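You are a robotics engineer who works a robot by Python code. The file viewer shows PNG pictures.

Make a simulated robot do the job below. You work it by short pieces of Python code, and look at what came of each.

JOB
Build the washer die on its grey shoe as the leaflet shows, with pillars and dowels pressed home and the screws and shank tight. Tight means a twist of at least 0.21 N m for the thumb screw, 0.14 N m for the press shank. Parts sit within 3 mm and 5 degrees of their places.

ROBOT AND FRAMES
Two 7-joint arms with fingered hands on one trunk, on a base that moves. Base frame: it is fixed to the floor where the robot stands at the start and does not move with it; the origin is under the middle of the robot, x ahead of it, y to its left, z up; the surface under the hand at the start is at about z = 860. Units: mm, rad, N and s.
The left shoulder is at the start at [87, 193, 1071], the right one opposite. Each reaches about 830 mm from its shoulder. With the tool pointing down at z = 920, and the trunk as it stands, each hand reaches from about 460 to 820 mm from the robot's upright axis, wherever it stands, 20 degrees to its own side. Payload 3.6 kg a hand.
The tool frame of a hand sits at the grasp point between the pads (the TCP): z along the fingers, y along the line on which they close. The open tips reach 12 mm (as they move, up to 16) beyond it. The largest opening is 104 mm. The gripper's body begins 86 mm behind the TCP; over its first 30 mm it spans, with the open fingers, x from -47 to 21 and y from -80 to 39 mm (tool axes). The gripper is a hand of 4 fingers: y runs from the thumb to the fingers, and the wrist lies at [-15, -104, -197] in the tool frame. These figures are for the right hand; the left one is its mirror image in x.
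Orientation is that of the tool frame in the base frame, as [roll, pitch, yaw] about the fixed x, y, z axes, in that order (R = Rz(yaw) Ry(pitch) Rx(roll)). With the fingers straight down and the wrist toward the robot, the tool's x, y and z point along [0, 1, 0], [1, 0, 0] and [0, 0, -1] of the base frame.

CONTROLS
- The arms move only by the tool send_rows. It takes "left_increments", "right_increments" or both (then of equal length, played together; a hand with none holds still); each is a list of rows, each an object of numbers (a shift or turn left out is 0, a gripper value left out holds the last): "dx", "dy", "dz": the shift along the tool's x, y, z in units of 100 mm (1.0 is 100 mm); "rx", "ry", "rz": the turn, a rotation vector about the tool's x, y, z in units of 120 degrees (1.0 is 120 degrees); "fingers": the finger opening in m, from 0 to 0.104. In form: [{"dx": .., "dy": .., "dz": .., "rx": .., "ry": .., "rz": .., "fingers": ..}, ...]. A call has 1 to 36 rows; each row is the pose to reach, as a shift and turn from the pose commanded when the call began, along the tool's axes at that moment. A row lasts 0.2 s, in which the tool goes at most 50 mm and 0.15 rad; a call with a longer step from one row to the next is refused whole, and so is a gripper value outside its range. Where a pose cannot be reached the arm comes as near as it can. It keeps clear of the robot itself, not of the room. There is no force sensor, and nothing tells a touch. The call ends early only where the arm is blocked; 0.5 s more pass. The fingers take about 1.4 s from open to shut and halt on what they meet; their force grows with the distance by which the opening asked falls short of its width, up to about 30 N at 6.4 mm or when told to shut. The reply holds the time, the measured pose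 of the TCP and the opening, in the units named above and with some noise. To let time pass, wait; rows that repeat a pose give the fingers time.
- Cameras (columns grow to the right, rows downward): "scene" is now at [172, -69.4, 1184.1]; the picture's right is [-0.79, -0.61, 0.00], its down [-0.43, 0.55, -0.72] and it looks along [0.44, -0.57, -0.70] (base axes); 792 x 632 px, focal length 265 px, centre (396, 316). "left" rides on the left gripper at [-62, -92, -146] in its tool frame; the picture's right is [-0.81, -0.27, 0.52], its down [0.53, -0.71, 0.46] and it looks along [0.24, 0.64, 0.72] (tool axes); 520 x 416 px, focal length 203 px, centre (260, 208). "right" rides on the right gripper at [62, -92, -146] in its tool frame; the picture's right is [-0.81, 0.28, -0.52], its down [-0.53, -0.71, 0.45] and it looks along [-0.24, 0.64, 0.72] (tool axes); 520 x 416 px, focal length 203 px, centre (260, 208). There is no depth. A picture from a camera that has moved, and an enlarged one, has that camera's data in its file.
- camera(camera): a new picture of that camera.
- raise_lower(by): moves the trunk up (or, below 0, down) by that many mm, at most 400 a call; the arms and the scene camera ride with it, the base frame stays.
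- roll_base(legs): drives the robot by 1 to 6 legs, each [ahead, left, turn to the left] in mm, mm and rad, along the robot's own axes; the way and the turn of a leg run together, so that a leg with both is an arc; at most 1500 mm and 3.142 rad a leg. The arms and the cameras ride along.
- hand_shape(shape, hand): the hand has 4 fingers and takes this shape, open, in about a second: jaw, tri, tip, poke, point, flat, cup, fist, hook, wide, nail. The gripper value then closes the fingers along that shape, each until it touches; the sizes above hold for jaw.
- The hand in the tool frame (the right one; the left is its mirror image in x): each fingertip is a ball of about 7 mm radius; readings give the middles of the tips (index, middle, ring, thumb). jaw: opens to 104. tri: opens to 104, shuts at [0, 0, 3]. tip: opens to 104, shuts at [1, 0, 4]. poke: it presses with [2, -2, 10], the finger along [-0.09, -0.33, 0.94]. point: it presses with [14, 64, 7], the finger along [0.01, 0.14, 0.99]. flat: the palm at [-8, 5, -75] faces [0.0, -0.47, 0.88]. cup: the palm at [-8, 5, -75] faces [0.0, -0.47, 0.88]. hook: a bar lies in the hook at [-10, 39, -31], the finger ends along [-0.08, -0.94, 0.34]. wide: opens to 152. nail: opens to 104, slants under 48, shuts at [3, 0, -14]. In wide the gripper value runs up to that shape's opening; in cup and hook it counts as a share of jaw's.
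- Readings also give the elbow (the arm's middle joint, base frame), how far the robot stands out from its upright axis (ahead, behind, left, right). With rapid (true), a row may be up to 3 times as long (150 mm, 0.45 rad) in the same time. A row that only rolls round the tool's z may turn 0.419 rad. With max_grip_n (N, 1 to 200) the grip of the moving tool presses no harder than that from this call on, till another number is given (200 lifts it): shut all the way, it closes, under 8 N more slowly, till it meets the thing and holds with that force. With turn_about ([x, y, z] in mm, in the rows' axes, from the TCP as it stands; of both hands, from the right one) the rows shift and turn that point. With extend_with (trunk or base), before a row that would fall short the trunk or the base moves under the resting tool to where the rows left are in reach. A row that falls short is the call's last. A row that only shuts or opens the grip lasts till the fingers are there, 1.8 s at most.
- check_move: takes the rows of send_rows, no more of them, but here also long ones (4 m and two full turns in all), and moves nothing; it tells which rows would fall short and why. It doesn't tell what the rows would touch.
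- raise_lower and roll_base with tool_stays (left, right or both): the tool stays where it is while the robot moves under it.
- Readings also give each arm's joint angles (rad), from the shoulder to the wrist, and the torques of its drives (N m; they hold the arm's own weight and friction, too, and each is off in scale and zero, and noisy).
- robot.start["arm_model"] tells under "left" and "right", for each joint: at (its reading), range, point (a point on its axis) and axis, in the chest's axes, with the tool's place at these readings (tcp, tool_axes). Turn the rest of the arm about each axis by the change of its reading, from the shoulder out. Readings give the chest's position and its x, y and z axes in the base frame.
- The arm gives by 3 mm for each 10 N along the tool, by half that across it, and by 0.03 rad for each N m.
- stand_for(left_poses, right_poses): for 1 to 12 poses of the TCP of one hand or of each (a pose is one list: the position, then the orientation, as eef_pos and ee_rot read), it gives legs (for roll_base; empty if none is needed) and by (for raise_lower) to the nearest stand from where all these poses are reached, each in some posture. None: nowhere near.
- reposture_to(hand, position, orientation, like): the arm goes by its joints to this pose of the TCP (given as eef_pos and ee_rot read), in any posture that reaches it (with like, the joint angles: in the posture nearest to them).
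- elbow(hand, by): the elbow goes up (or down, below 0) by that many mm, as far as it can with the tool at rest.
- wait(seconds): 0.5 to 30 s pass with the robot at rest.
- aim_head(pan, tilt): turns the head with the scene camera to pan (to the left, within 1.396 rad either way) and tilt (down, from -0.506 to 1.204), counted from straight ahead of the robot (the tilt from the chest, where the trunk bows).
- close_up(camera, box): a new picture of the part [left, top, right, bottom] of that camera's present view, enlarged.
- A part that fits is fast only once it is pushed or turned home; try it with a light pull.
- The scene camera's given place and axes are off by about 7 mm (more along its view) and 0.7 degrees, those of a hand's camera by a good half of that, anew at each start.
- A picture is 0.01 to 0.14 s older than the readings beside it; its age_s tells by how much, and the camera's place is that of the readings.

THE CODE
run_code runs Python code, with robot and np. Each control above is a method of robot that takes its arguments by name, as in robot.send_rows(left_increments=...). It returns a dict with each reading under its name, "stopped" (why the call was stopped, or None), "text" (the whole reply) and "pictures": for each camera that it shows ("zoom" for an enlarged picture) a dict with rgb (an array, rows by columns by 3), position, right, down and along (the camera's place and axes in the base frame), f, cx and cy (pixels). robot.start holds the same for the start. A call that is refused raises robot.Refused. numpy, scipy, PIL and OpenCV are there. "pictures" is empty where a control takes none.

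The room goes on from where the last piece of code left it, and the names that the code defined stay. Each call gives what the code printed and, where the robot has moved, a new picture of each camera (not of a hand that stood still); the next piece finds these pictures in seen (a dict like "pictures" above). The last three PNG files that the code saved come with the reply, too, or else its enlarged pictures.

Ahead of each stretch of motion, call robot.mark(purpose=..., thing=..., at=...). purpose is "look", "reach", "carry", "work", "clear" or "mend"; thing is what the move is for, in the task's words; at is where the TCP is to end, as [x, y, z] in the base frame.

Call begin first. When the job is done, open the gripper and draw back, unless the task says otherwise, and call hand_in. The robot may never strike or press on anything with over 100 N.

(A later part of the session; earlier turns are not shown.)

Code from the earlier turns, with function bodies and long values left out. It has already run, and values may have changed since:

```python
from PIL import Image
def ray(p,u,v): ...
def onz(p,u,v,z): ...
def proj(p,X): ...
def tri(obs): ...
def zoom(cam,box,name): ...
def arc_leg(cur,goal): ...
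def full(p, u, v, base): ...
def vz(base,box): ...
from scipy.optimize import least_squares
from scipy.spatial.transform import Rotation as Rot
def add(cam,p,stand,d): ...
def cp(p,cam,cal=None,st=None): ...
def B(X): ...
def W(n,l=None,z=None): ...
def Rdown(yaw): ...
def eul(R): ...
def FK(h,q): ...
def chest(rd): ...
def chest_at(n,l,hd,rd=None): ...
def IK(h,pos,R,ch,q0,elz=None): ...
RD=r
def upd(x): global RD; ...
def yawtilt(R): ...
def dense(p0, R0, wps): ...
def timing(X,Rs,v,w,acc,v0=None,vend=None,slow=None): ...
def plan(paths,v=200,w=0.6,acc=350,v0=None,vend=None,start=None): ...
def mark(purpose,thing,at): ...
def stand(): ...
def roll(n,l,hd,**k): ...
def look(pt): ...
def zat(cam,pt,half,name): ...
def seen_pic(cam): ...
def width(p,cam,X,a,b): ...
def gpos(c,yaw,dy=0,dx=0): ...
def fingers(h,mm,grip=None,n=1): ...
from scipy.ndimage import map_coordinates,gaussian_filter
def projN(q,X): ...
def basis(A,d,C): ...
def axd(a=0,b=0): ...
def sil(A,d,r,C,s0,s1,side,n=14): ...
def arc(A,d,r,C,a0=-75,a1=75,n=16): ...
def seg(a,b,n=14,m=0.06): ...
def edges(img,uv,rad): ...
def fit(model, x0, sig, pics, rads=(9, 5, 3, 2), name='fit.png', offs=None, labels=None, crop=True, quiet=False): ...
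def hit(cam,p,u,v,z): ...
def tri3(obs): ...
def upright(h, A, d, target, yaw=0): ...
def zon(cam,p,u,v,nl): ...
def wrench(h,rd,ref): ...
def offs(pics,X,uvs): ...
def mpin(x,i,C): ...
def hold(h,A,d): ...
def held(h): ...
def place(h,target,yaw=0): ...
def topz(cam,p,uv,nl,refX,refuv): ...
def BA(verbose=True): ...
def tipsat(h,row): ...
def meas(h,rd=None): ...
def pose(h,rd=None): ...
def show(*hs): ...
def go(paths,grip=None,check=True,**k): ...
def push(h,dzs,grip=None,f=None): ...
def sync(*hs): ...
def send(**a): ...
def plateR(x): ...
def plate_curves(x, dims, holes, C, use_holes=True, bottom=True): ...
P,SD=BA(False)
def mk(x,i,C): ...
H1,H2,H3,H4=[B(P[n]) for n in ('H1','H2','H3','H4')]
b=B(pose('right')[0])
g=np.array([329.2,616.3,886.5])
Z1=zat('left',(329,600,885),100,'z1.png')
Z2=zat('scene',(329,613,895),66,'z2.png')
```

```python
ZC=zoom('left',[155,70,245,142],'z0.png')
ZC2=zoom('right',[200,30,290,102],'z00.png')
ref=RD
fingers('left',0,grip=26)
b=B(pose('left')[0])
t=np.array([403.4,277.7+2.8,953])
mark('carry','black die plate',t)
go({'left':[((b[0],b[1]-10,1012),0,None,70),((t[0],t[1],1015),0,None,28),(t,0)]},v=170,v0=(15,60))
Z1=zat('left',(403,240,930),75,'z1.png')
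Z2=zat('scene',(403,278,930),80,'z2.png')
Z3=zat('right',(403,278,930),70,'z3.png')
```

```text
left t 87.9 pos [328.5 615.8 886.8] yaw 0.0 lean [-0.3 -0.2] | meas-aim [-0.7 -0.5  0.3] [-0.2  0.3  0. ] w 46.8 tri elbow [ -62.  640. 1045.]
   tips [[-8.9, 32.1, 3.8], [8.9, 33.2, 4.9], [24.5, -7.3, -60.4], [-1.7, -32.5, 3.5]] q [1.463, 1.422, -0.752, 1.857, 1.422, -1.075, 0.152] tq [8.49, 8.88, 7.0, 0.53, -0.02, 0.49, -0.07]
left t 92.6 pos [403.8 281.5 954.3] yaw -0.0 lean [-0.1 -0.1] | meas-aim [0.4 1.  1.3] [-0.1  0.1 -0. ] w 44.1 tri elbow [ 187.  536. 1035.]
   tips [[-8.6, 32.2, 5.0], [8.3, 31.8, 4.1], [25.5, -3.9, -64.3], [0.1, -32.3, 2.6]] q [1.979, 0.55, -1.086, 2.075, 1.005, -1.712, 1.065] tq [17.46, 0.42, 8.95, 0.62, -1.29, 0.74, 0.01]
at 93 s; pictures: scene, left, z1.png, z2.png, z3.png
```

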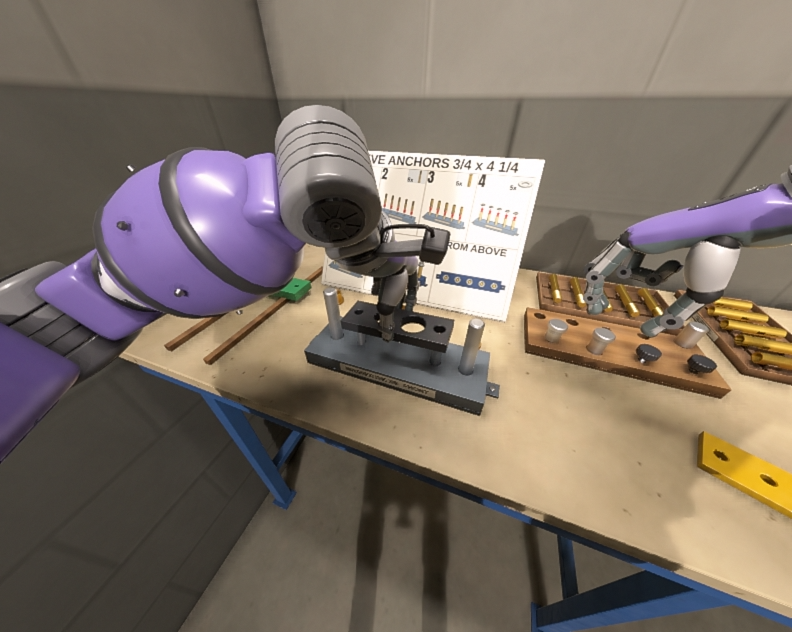

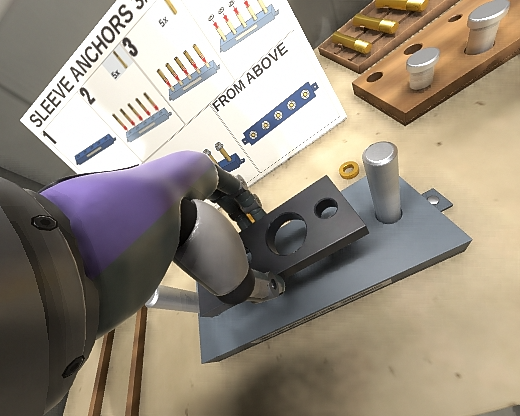

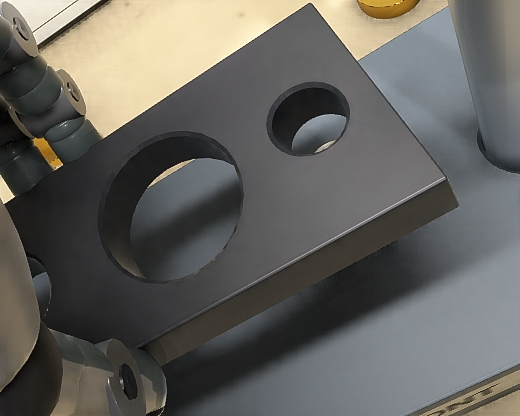

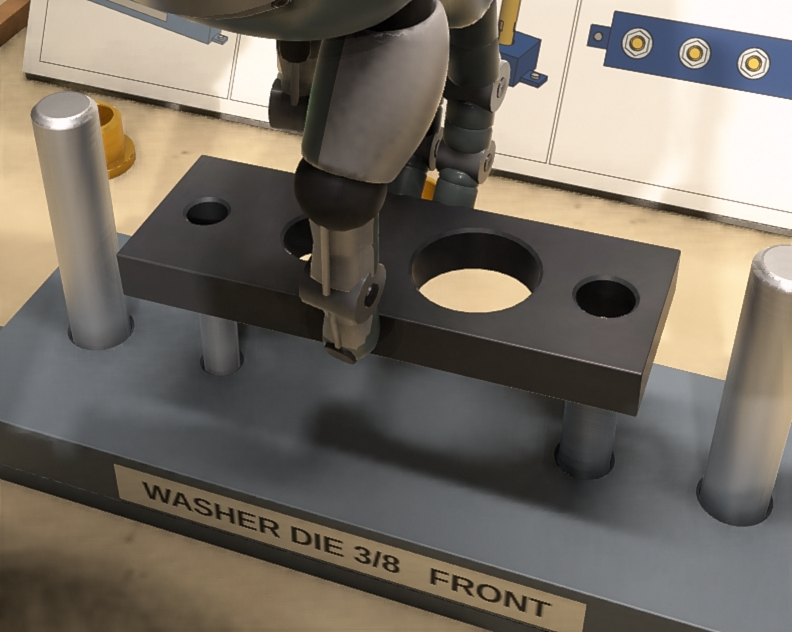

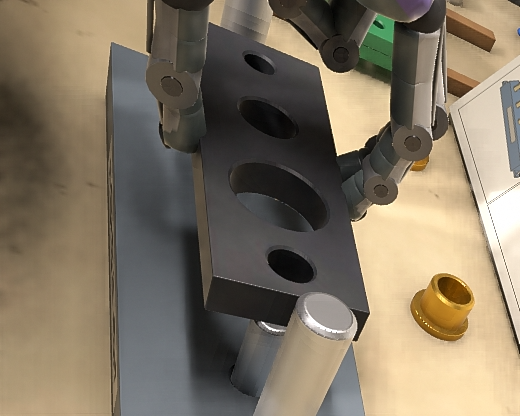

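```python
SHOE=np.array([(H1[0]+H4[0])/2,(H1[1]+H4[1])/2,890.9]);SYAW=-np.arctan2(H1[0]-H4[0],H1[1]-H4[1]);print(SHOE,SYAW)
def S(y,z=None,x=0): return SHOE*[1,1,0]+Rot.from_euler('z',SYAW).as_matrix()@np.array([x,y,SHOE[2] if z is None else z])
ZV=np.array([0,0,1.])
def circ(A,r,n=20,d=ZV):
    u=np.cross(d,[0,1,0]);u/=np.linalg.norm(u);w=np.cross(d,u);t=np.linspace(0,2*np.pi,n,endpoint=False)[:,None];return A+r*(np.cos(t)*u+np.sin(t)*w)
def static(C,z0=0,shoe=True,tops=True):
    o=[]
    for y in (108,-108):
        A=S(y);o+=[sil(A,ZV,10,C,z0+5,86,1),sil(A,ZV,10,C,z0+5,86,-1)]
        if tops: o+=[circ(S(y,980.5),8.2)]
        if z0==0: o+=[arc(A,ZV,11.3,C,-90,90)]
    if shoe: o+=plate_curves([*SHOE,SYAW,0,0],(279.6,99.7,29),[],C,use_holes=False)
    return o
def refoff(pics,model=static,init=None,rads=(12,7,4,3)):
    out=[]
    for k,(c,p) in enumerate(pics):
        q=cp(p,c);C=B(q['position']);im=gaussian_filter(np.log(p['rgb'].astype(float)+25),(.8,.8,0));uvs=[projN(q,cu) for cu in model(C)];o=np.zeros(2) if init is None else np.array(init[k],float)
        for rad in rads:
            E=[edges(im,uv+o,rad) for uv in uvs]
            f=lambda y: np.concatenate([(((uv+y-e)*nn).sum(1))[ok] for uv,(e,nn,ok) in zip(uvs,E)]+[y/8])
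            s=least_squares(f,o,loss='cauchy',f_scale=max(.8,rad/3));o=s.x
        print(c,'off',np.round(o,1),'inl',int((np.abs(s.fun)<1).sum()),'/',len(s.fun),'sd',np.round(np.sqrt(np.diag(np.linalg.pinv(s.jac.T@s.jac))),2));out.append(o)
    return out
pics=[('left',Z1),('scene',Z2),('right',Z3)]
of=refoff(pics)
print(projN(cp(Z2,'scene'),[B(P['P1top']),H4,H2,H3]),projN(cp(Z3,'right'),[B(P['sFL']),S(-108,980.5)]))
KD=(156,55.4,16);KH=[(62,7.2),(24,12.4),(-24,19.4),(-62,9.3)]
def mk(x,i,C): return plate_curves(x,KD,KH,C,bottom=[[0],[0],[0,3]][i])
xk=fit(mk,[403.6,278,954.5,0,0,0],[3,3,3,.04,.04,.04],pics,rads=(12,8,5,3,2),offs=of)
```

```text
[403.306 277.682 890.9  ] -0.0024152903364078313
left off [-8.8  3.2] inl 21 / 27 sd [0.39 0.44]
scene off [ 0.1 -0. ] inl 112 / 129 sd [0.15 0.19]
right off [ 0.3 -4.6] inl 45 / 74 sd [0.25 0.47]
[[ 64.05  106.452]
 [734.246 497.556]
 [222.012 360.263]
 [584.051 456.636]] [[113.043  47.314]
 [327.115 319.094]]
fit [402.952 278.033 954.826  -0.009  -0.001   0.03 ] sd [0.063 0.054 0.073 0.001 0.003 0.001] med px 0.46
at 93 s; pictures: fit.png
```

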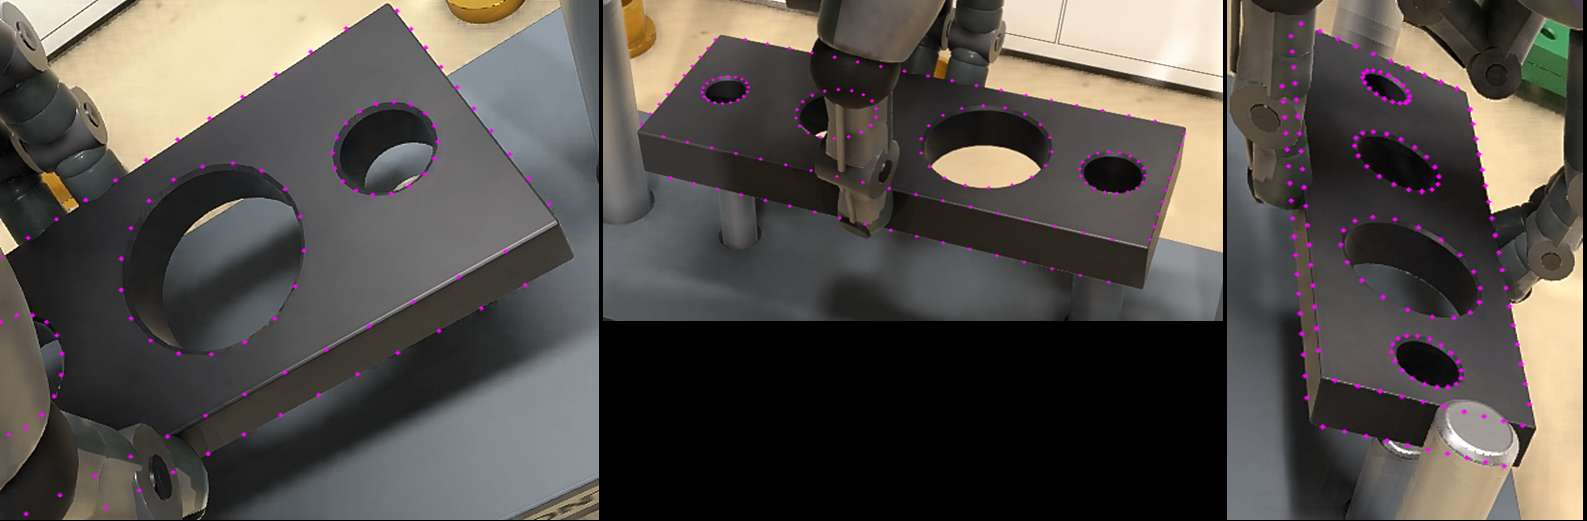

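```python
def mk2(x,i,C): return plate_curves(x,KD,KH,C,bottom=[[0],[0,3]][i])
xk2=fit(mk2,xk,[3,3,3,.04,.04,.04],pics[1:],rads=(5,3,2),offs=of[1:],name=None)
xk=(xk+xk2)/2
def hold_plate(h,x,T):
    R=plateR(x);hold(h,np.array(x[:3])-R[:,2]*T,R[:,2])
hold_plate('left',xk,16)
dy=np.degrees(-0.005-xk[3])
t,Rt=place('left',(403.9,277.8,933),dy);ref=RD
mark('carry','black die plate',t-[0,0,42])
go({'left':[(t,Rt,None,1),(t-[0,0,16],Rt)]},v=30,w=0.15)
print(held('left'),wrench('left',RD,ref))
Z2=zat('scene',(403,278,920),80,'z2.png')
```

```text
fit [402.886 277.826 955.039  -0.007  -0.001   0.03 ] sd [0.073 0.069 0.078 0.001 0.003 0.001] med px 0.38
in tool [-3.1 -0.5 14.1] [ 0.03  -0.001 -1.   ]
left t 93.8 pos [404.  281.6 931.3] yaw 0.0 lean [-0.1  1.4] | meas-aim [-0.4  1.1  0.2] [-0.3  0.1 -0.1] w 44.1 tri elbow [ 185.  535. 1021.]
   tips [[-8.9, 31.4, 3.8], [8.3, 31.8, 4.1], [25.5, -3.9, -64.3], [0.1, -32.3, 2.6]] q [1.944, 0.55, -1.124, 2.091, 0.946, -1.702, 1.07] tq [17.13, 0.94, 8.93, 1.16, -1.27, 0.63, -0.04]
(array([403.9, 277.8, 917. ]), array([-0.,  0.,  1.])) (array([-2.4,  1.1, -0.5]), array([-0.13, -0.45, -0.08]))
at 94 s; pictures: scene, left, z2.png
```

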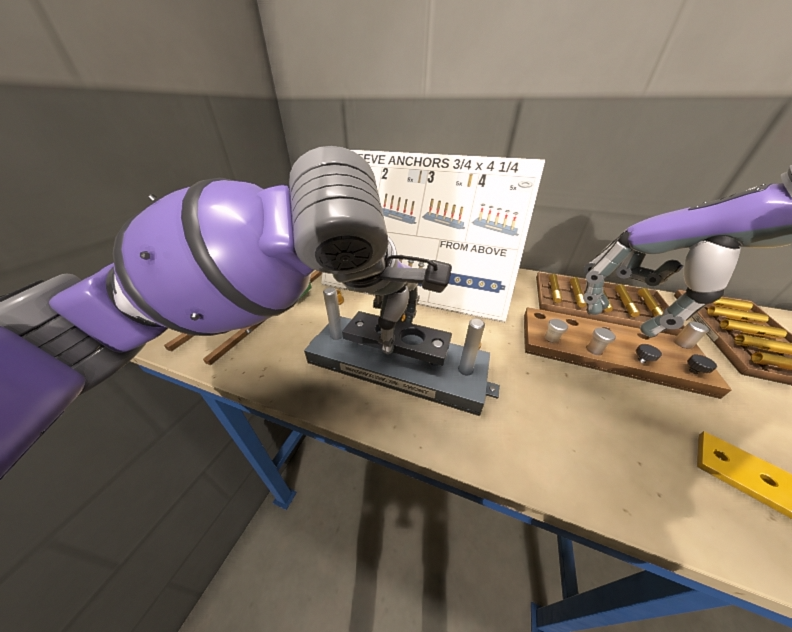

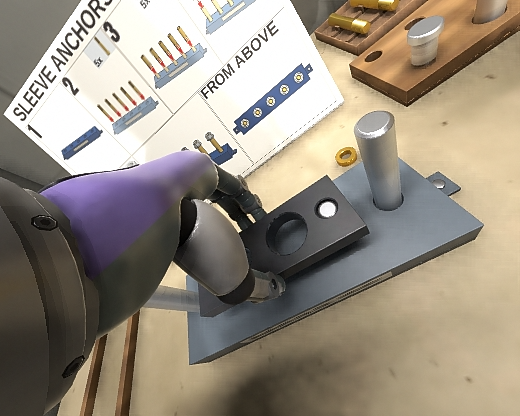

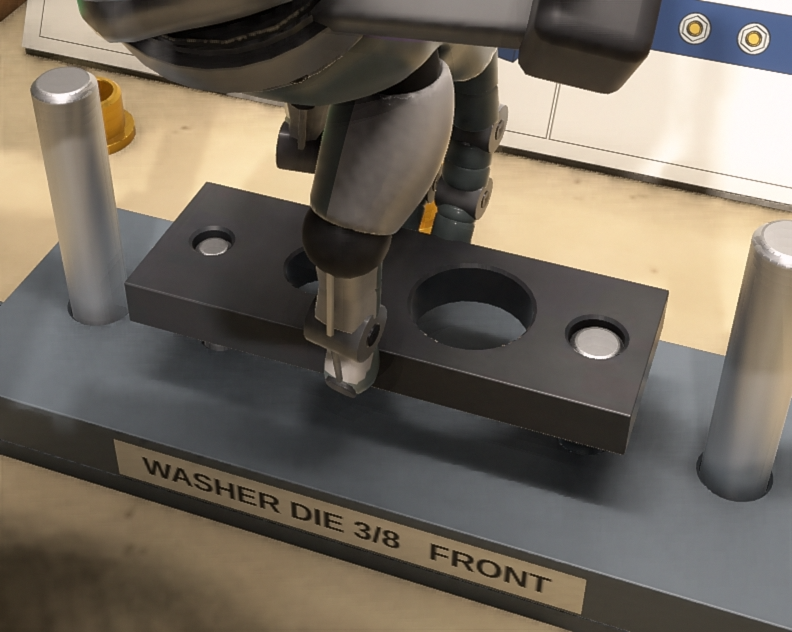

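```python
push('left',[-6,-13,-19,-24,-28,-32,-35])
print(wrench('left',RD,ref))
Z2=zat('scene',(403,278,905),80,'z2.png')
Z3=zat('right',(403,278,905),60,'z3.png')
```

```text
asked -35 went [  1.1  -1.3 -26.3]
left t 95.3 pos [405.1 280.3 905. ] yaw -0.1 lean [0.4 1.4] | meas-aim [ 0.7 -0.1  8.9] [-0.3 -0.4 -0.2] w 41.3 tri elbow [ 176.  536. 1007.]
   tips [[-8.1, 29.3, 3.8], [8.9, 30.5, 4.7], [25.5, -3.9, -64.3], [0.5, -31.1, 3.8]] q [1.887, 0.56, -1.155, 2.1, 0.878, -1.66, 1.073] tq [9.5, 0.96, 3.04, 0.05, -0.17, 0.29, -0.05]
(array([ -0.5,  -0.7, -18.6]), array([-0.15, -0.82, -0.04]))
at 95 s; pictures: scene, left, z2.png, z3.png
```

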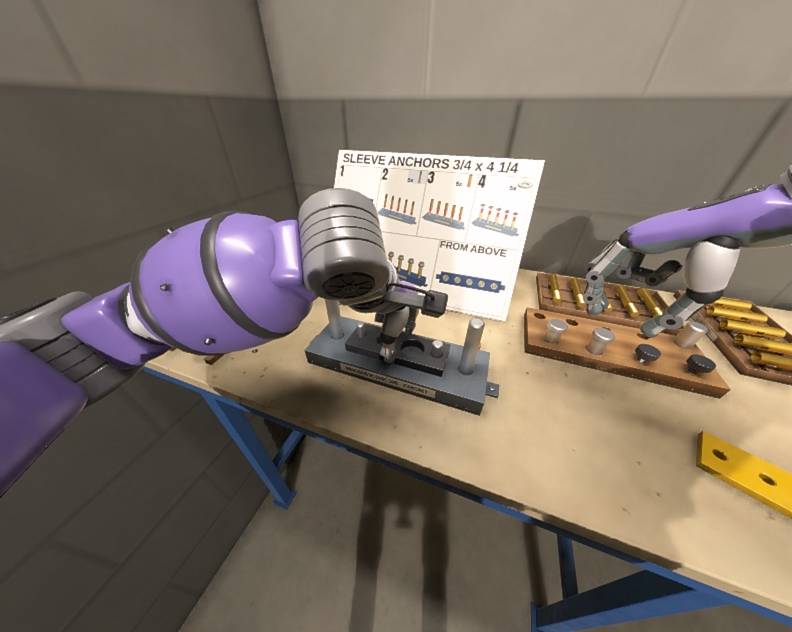

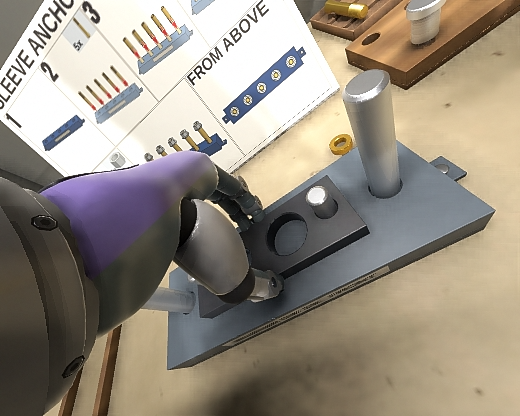

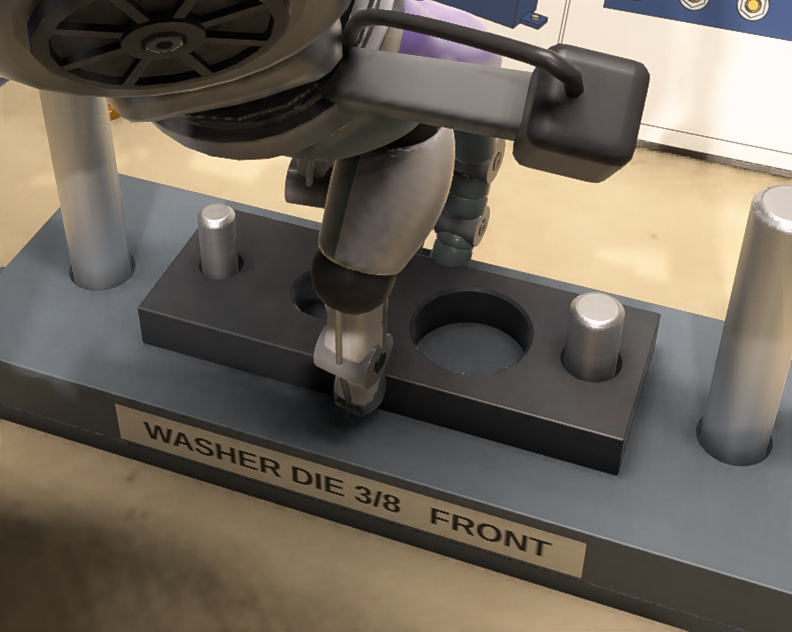

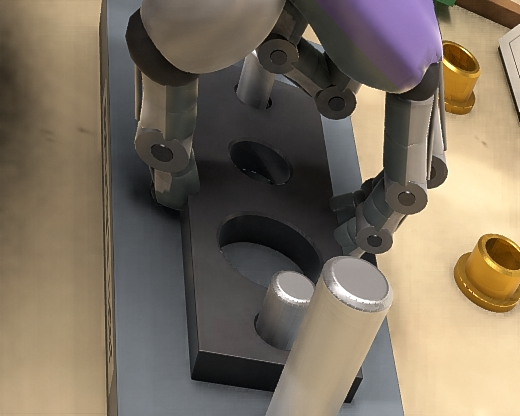

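```python
b=B(meas('left')[0])
mark('clear','black die plate',(430,570,1030))
push('left',[4,8,9,9],f=72)
go({'left':[((b[0],b[1],1015),0,72,40),((430,570,1030),-40,60)]},v=200)
Image.fromarray(np.hstack([ZC['rgb'],ZC2['rgb']])).save('z1.png')
rg=B(P['ring'])
Z2=zat('scene',rg,66,'z2.png')
Z3=zat('right',rg,43,'z3.png')
```

```text
asked 9 went [-0.1 -0.4 -0.2]
left t 96.6 pos [405.  279.9 904.8] yaw 0.1 lean [-0.1  1.4] | meas-aim [ 0.6 -0.5 -0.3] [-0.3  0.  -0. ] w 73.6 tri elbow [ 181.  538. 1009.]
   tips [[-7.5, 44.0, 3.9], [8.3, 43.9, 3.3], [24.7, -7.1, -58.2], [0.1, -45.2, 2.5]] q [1.922, 0.562, -1.175, 2.098, 0.904, -1.656, 1.087] tq [12.99, 0.51, 6.19, 0.66, -0.61, 0.2, -0.09]
left t 99.8 pos [ 429.7  569.5 1030.5] yaw -40.0 lean [-0.1  0. ] | meas-aim [-0.3 -0.5  0.5] [0.  0.1 0. ] w 59.5 tri elbow [ 122.  591. 1070.]
   tips [[-7.8, 36.7, 4.3], [9.6, 37.2, 4.0], [25.3, -7.0, -54.1], [-0.2, -38.4, 3.3]] q [2.077, 0.813, -0.759, 1.124, 1.585, -1.702, -0.639] tq [15.08, 1.97, 4.42, 2.25, 0.32, 0.44, -0.02]
at 100 s; pictures: scene, left, z1.png, z2.png, z3.png
```

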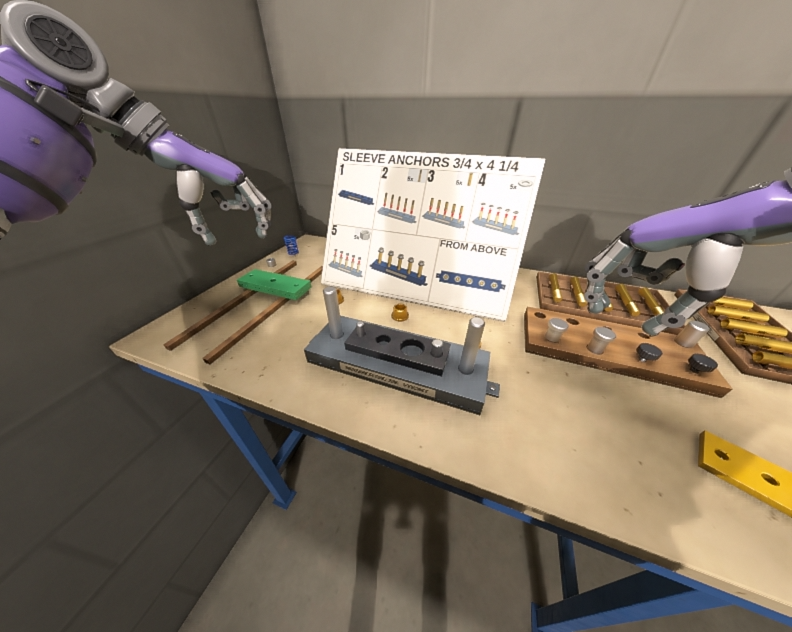

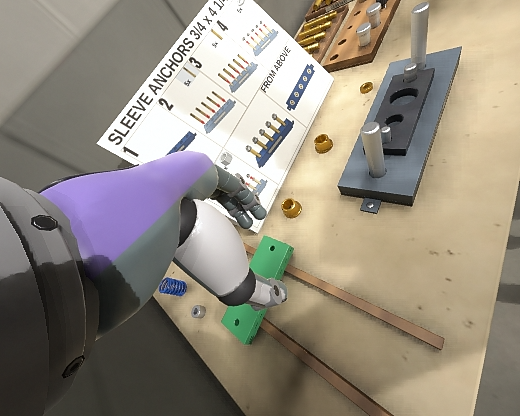

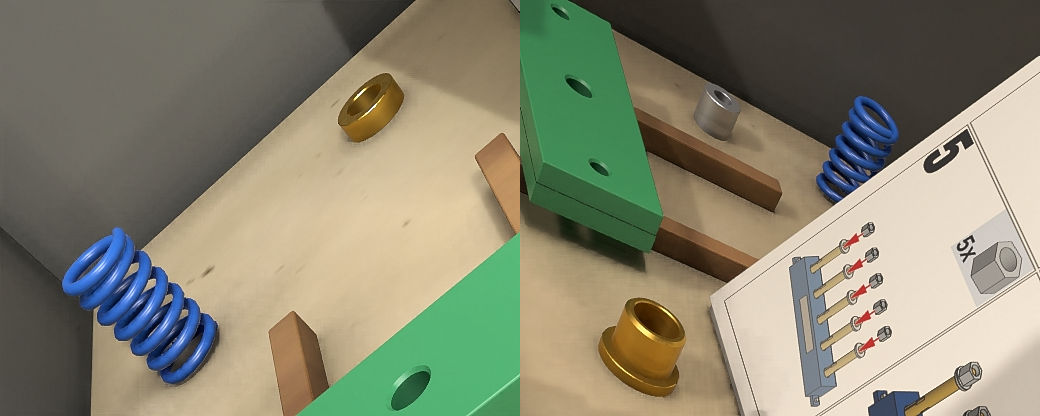

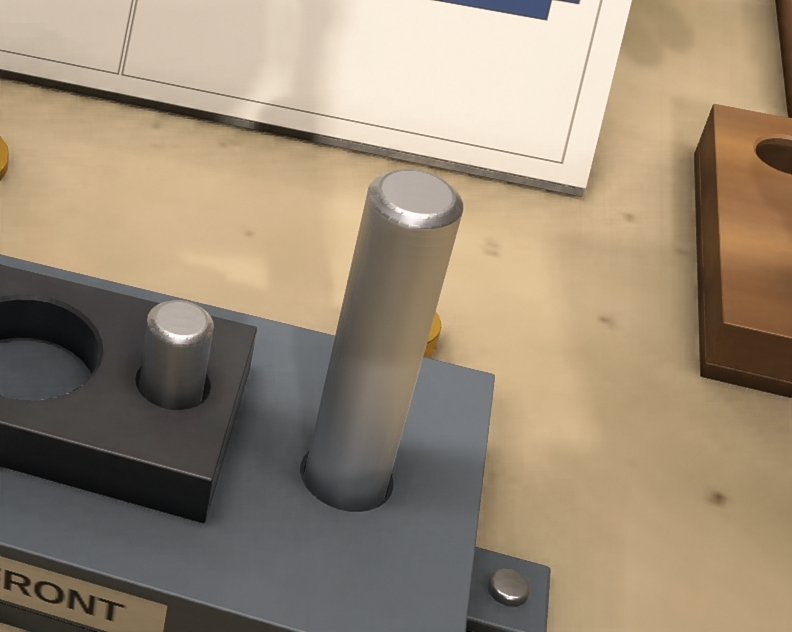

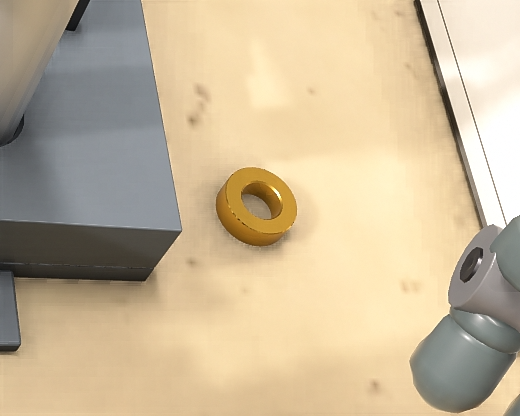

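```python
add('right',Z3,2,dict(ring=(261.5,200),sBR=(181,231),sBRb=(147,280)))
add('scene',Z2,2,dict(P2top=(416,191),D2top=(180,319),sBR=(494,375)))
add('left',ZC,2,dict(ring2=(366,99),g2=(411,387),spr1=(93,266)))
add('right',ZC2,2,dict(btnS=(723-520,97),spr1=(876-520,119),g1=(561-520,12),g2=(579-520,86),g3=(598-520,167),bush1=(657-520,320)))
ZD=zoom('left',[148,262,235,332],'z1.png')
def ringm(x,C,inner=True,top=(0,360)):
    # x: n,l,ztop,R,r,h
    A=np.array(x[:3]);o=[circ(A,x[3],24),arc(A-[0,0,x[5]],ZV,x[3],C)]
    if inner: o.append(circ(A,x[4],20))
    return o
xr=fit(lambda x,i,C: ringm(x,C),[*rg,12,6.7,8],[1,1,.3,1,1,1],[('right',Z3)],rads=(6,4,3,2))
print(hit('left',ZC,366,99,869.7))
```

```text
fit [492.069 165.372 869.296  11.938   6.665   7.569] sd [0.209 0.225 0.305 0.098 0.16  0.316] med px 0.23
[762.412 600.948 869.7  ]
at 100 s; pictures: z1.png, fit.png
```

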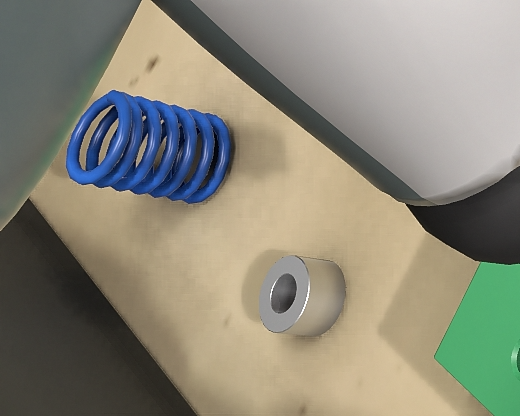

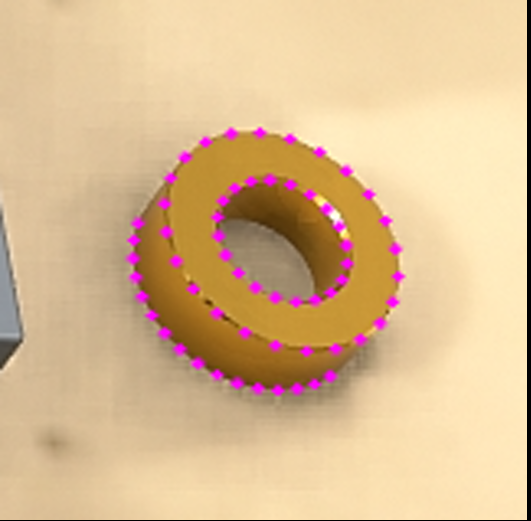

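```python
add('left',ZD,2,dict(btnS=(283,294),spr1=(99,138),gBL=(434,357)))
P,SD=BA(False)
for n in ['btnS','spr1','ring','bush1','bush2','P2top','g1','g2','g3','gBL','sBRb']:
    if n in P: print(n,np.round(B(P[n]),1),np.round(SD[n],1))
qq=[2.164, 0.187, -1.468, 1.84, 0.862, -1.644, 1.485];c,Rc=chest(RD);_,_,pts,_=FK('right',qq);pts=B(pts@Rc.T+c);print(pts)
q=cp(seen['scene'],'scene');C=B(q['position'])
for s in np.linspace(0,1,11):
    X=pts[3]+(pts[5]-pts[3])*s;print(round(s,1),projN(q,[X]),'mm/px',round(float((W(X)-q['position'])@q['along'])/q['f'],2))
print(projN(q,pts))
print('wall',hit('left',ZD,33,202,861.7),hit('left',ZD,190,410,861.7),hit('scene',seen['scene'],110,348,861.7),hit('scene',seen['scene'],305,235,861.7))
Zw=zoom('scene',[220,130,400,300],'z1.png')
```

```text
scene [ 3.8  5.5  0.  -5.3 10.4 -1.5] sd [0.6 1.  0.9 1.6 1.1 0.9]
left [ 0.3 -1.1  4.  -0.9 -8.7  0.7] sd [1.  0.9 1.1 1.8 2.  1.3]
right [-4.3  0.1  2.7 -5.5  3.4 -3.3] sd [0.9 1.  1.2 1.7 2.2 1.5]
rms 0.5965981936944628 [('left', 'bush2', [-3.0, -0.8]), ('scene', 'kBR', [-3.0, -0.7])]
btnS [618.6 713.7 876.6] [1.7 0.9 2. ]
spr1 [702.1 707.8 907.3] [1.8 1.1 2. ]
ring [491.1 163.6 869.5] [0.7 0.7 1.6]
bush1 [529.5 466.1 884.3] [1.5 0.8 1.8]
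bush2 [525.4 315.2 884.4] [0.9 0.9 1.7]
g1 [514.9 674.8 891.2] [1.9 0.8 1.9]
g2 [514.3 612.2 891.5] [1.1 0.8 1.7]
g3 [514.  550.3 891.5] [1.3 0.8 1.8]
gBL [542.7 690.8 890.6] [1.4 0.9 1.9]
[[  34.635   21.492 1071.346]
 [  51.9    -44.282 1071.346]
 [ 145.308  -37.762 1070.962]
 [ 361.154    6.373 1072.941]
 [ 358.139  102.494 1082.807]
 [ 293.136  286.242 1102.225]
 [ 327.683  298.504 1061.189]]
0.0 [[709.081 306.256]] mm/px 0.78
0.1 [[671.498 300.603]] mm/px 0.78
0.2 [[634.141 294.983]] mm/px 0.78
0.3 [[597.008 289.397]] mm/px 0.79
0.4 [[560.097 283.844]] mm/px 0.79
0.5 [[523.405 278.325]] mm/px 0.79
0.6 [[486.931 272.838]] mm/px 0.79
0.7 [[450.674 267.384]] mm/px 0.79
0.8 [[414.63  261.962]] mm/px 0.8
0.9 [[378.798 256.571]] mm/px 0.8
1.0 [[343.177 251.213]] mm/px 0.8
[[ -566.776 -1127.889]
 [ -929.026  -975.463]
 [ 2013.377  1283.646]
 [  709.081   306.256]
 [  576.548   275.418]
 [  343.177   251.213]
 [  353.883   274.552]]
wall [782.383 765.41  861.7  ] [645.432 766.886 861.7  ] [262.102 758.033 861.7  ] [836.435 763.081 861.7  ]
at 100 s; pictures: z1.png
```

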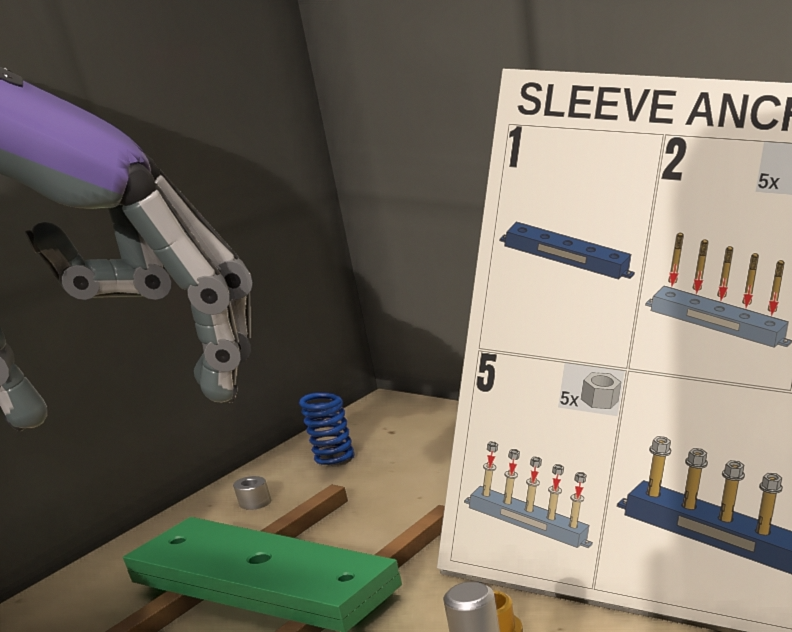

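```python
rg=B(P['ring'])
mark('reach','small-bore brass spacer',(rg[0],rg[1],875))
upd(robot.hand_shape(shape='nail',hand='right'));show('right')
g=gpos((rg[0],rg[1],895),75,0,2)
go({'right':[((g[0]-5,g[1]-10,965),75,35,50),(g,75,35)]},v=150)
Z1=zat('right',(rg[0],rg[1],880),50,'z1.png')
Z2=zat('scene',(rg[0],rg[1],890),66,'z2.png')
Z3=zat('left',(rg[0],rg[1],885),43,'z3.png')
```

```text
right t 100.7 pos [ 428.7   20.4 1014.6] yaw 55.0 lean [-0.1  0.2] | meas-aim [-1.3  0.4 -0.4] [ 0.2  0.1 -0. ] w 93.2 nail elbow [ 241. -294. 1083.]
   tips [[1.4, 59.4, 2.1], [-8.9, -3.3, -45.0], [-25.2, -6.5, -55.7], [-0.8, -58.3, 2.0]] q [2.135, 1.255, -1.038, 2.056, 1.721, -1.372, 0.14] tq [10.47, 0.7, 6.29, -1.71, -0.05, 0.61, 0.02]
right t 103.1 pos [491.8 162.8 895.1] yaw 74.9 lean [-0. -0.] | meas-aim [-1.3 -0.4  0.1] [-0.   0.  -0.1] w 35.8 nail elbow [ 332. -181. 1027.]
   tips [[1.4, 24.8, -14.1], [-8.8, -3.7, -47.5], [-24.8, -7.3, -55.4], [0.9, -25.5, -15.8]] q [1.951, 0.792, -1.19, 1.695, 1.569, -1.176, -0.204] tq [15.99, 1.4, 7.15, 0.72, 0.09, 0.64, 0.05]
at 103 s; pictures: scene, right, z1.png, z2.png, z3.png
```

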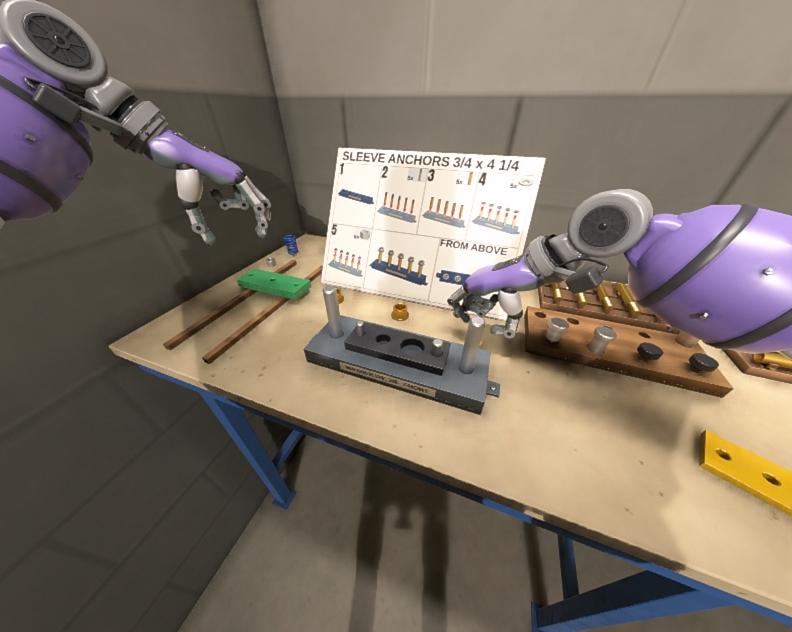

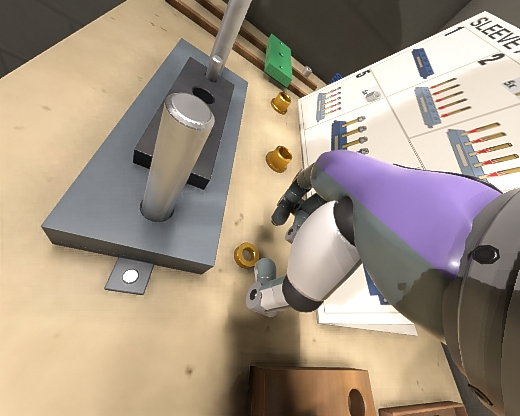

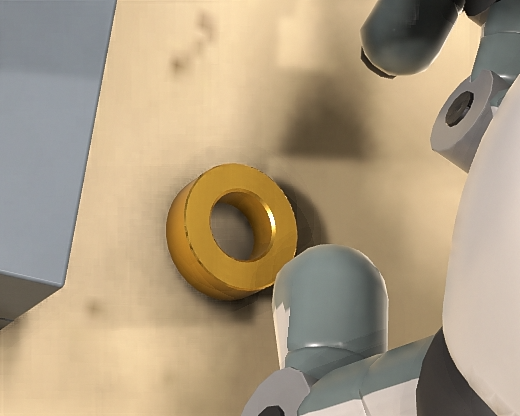

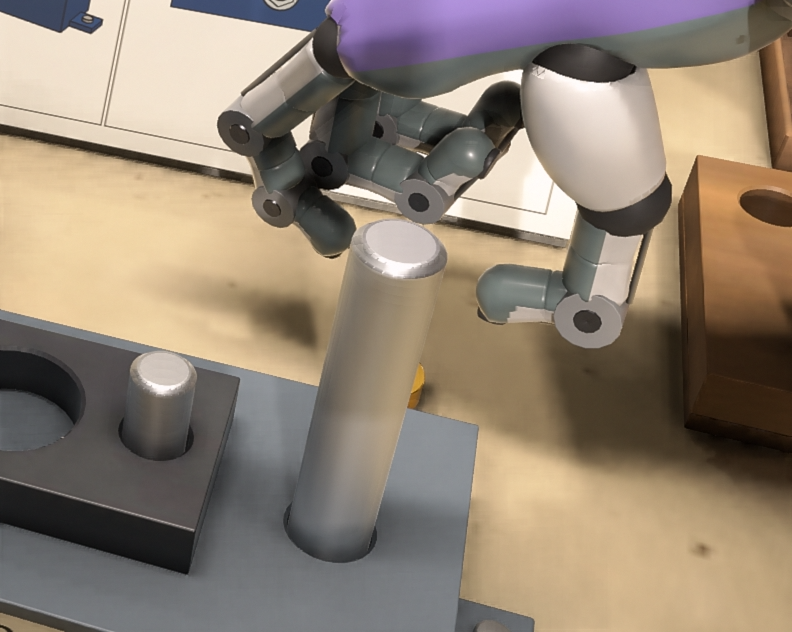

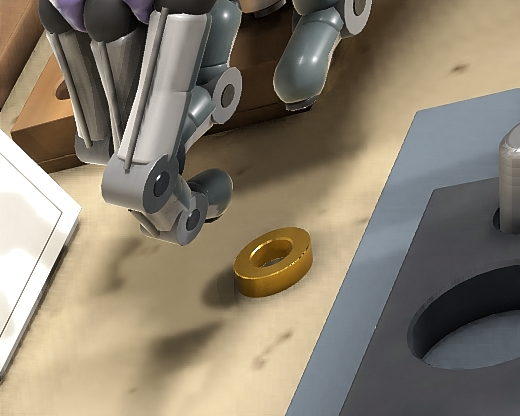

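```python
print(projN(cp(Z1,'right'),[B(P['sBR']),rg]),hit('right',Z1,243,225,869.6),hit('left',Z3,272,249,869.6))
g=gpos((rg[0],rg[1],853.5),75,-0.3,1.3)
mark('reach','small-bore brass spacer',g);ref=RD
go({'right':[((g[0],g[1],870),75,35,5),(g,75,35)]},v=60,vend=(10,30))
print(wrench('right',RD,ref))
Z3=zat('left',(rg[0],rg[1],875),43,'z3.png')
Z1=zat('right',(rg[0],rg[1],870),50,'z1.png')
```

```text
[[ 51.95  289.083]
 [234.143 226.458]] [492.928 164.354 869.6  ] [489.844 163.511 869.6  ]
right t 104.6 pos [492.7 164.1 854. ] yaw 74.9 lean [-0. -0.] | meas-aim [0.2 0.5 0.5] [-0.   0.  -0.1] w 35.8 nail elbow [ 326. -180. 1012.]
   tips [[1.4, 24.8, -14.1], [-8.8, -3.7, -47.5], [-24.8, -7.3, -55.4], [0.9, -25.5, -15.8]] q [1.885, 0.799, -1.23, 1.696, 1.527, -1.093, -0.227] tq [15.72, 1.75, 7.02, 0.77, 0.12, 0.56, 0.07]
(array([-0.7, -0.8, -0.3]), array([ 0.12, -0.07, -0.05]))
at 105 s; pictures: scene, right, z3.png, z1.png
```

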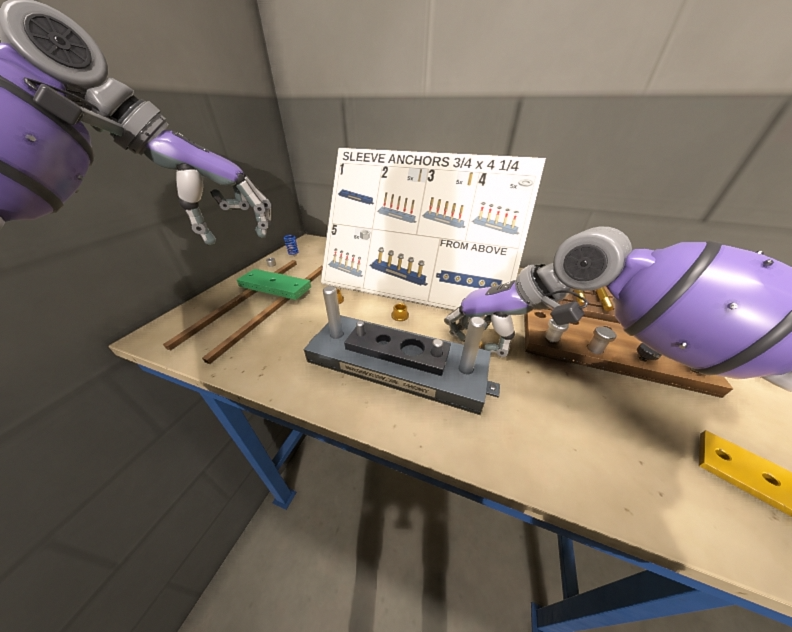

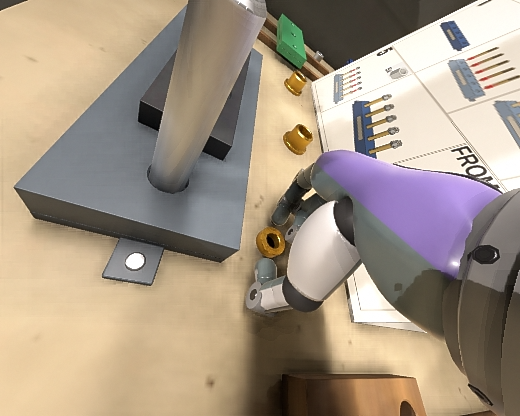

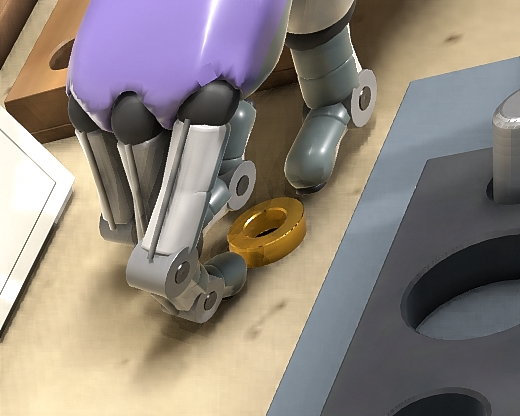

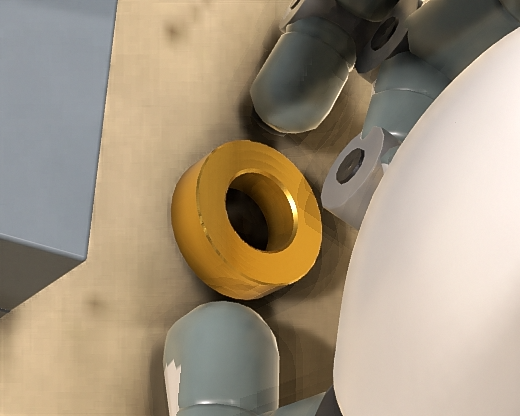

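```python
push('right',[-1.5,-3])
print(wrench('right',RD,ref))
fingers('right',0,grip=5)
print(wrench('right',RD,ref))
Z3=zat('left',(rg[0],rg[1],875),43,'z3.png')
Z1=zat('right',(rg[0],rg[1],870),50,'z1.png')
```

```text
asked -3 went [-0.4 -0.7 -1. ]
right t 105.3 pos [492.4 163.4 853. ] yaw 75.0 lean [0.2 0.2] | meas-aim [-0.1 -0.2  2.5] [ 0.2 -0.2 -0. ] w 36.2 nail elbow [ 323. -183. 1011.]
   tips [[1.4, 24.8, -14.1], [-8.8, -3.7, -47.5], [-24.8, -7.3, -55.4], [0.9, -25.5, -15.8]] q [1.88, 0.801, -1.23, 1.7, 1.522, -1.086, -0.225] tq [13.57, 1.93, 5.88, 1.23, 0.19, 0.11, 0.04]
(array([-3.4, -1.9, -3. ]), array([ 0.27, -0.38, -0.16]))
right t 106.4 pos [492.8 164.4 852. ] yaw 75.0 lean [0.1 0.3] | meas-aim [0.3 0.8 1.5] [ 0.3 -0.1 -0. ] w 21.2 nail elbow [ 326. -185. 1012.]
   tips [[3.3, 16.5, -14.5], [-8.8, -3.7, -47.5], [-24.8, -7.3, -55.4], [2.1, -18.7, -14.3]] q [1.88, 0.801, -1.23, 1.698, 1.524, -1.087, -0.227] tq [13.56, 1.94, 5.16, 0.61, -0.07, 0.33, -0.07]
(array([-0.9, -0.7, -5.4]), array([ 0.35, -0.26, -0.01]))
at 106 s; pictures: scene, right, z3.png, z1.png
```

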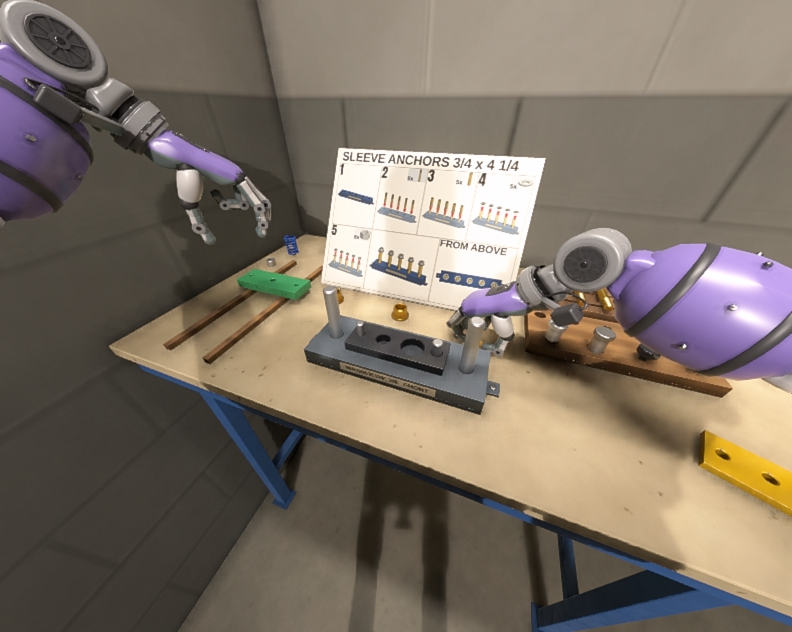

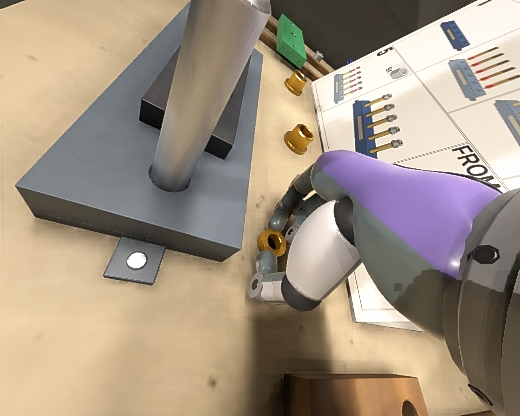

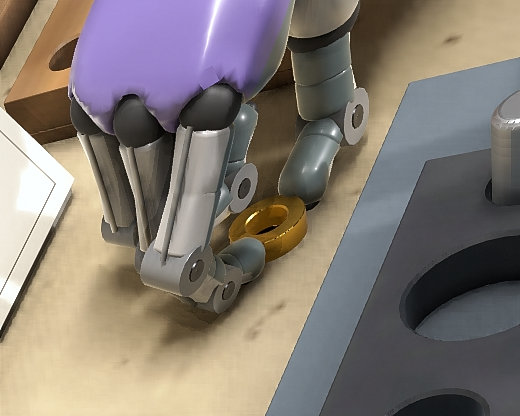

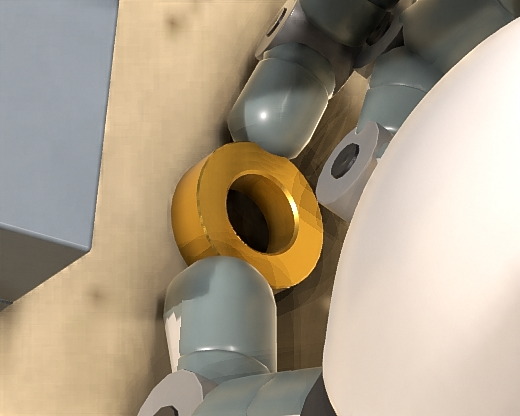

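```python
b=B(pose('right')[0]);D1=B(P['D1top']);D2=B(P['D2top']);print(D1,D2)
t=gpos((D1[0],D1[1],931),22,-1,1.5)
mark('carry','small-bore brass spacer',t)
go({'right':[((b[0],b[1],950),75,None,40),((480,280,962),45,None,50),((t[0]+3,t[1]-4,955),22,None,20),(t,22)]},v=150,v0=(25,40))
Z1=zat('right',(D1[0],D1[1],935),45,'z1.png')
Z2=zat('scene',(D1[0],D1[1],935),66,'z2.png')
Z3=zat('left',(D1[0],D1[1],935),43,'z3.png')
```

```text
[404.026 339.925 929.221] [403.231 216.119 929.071]
right t 110.1 pos [404.9 339.5 930.1] yaw 22.2 lean [-0.   0.2] | meas-aim [-0.6  0.6 -0.9] [0.2 0.  0.2] w 20.6 nail elbow [ 357.    3. 1083.]
   tips [[3.0, 15.6, -14.7], [-8.7, -3.2, -54.8], [-25.8, -6.8, -63.1], [2.1, -18.7, -14.3]] q [2.192, 0.195, -1.421, 1.77, 0.986, -1.614, 1.386] tq [16.46, 0.78, 7.25, -0.37, -0.56, 0.05, 0.07]
at 110 s; pictures: scene, right, z1.png, z2.png, z3.png
```

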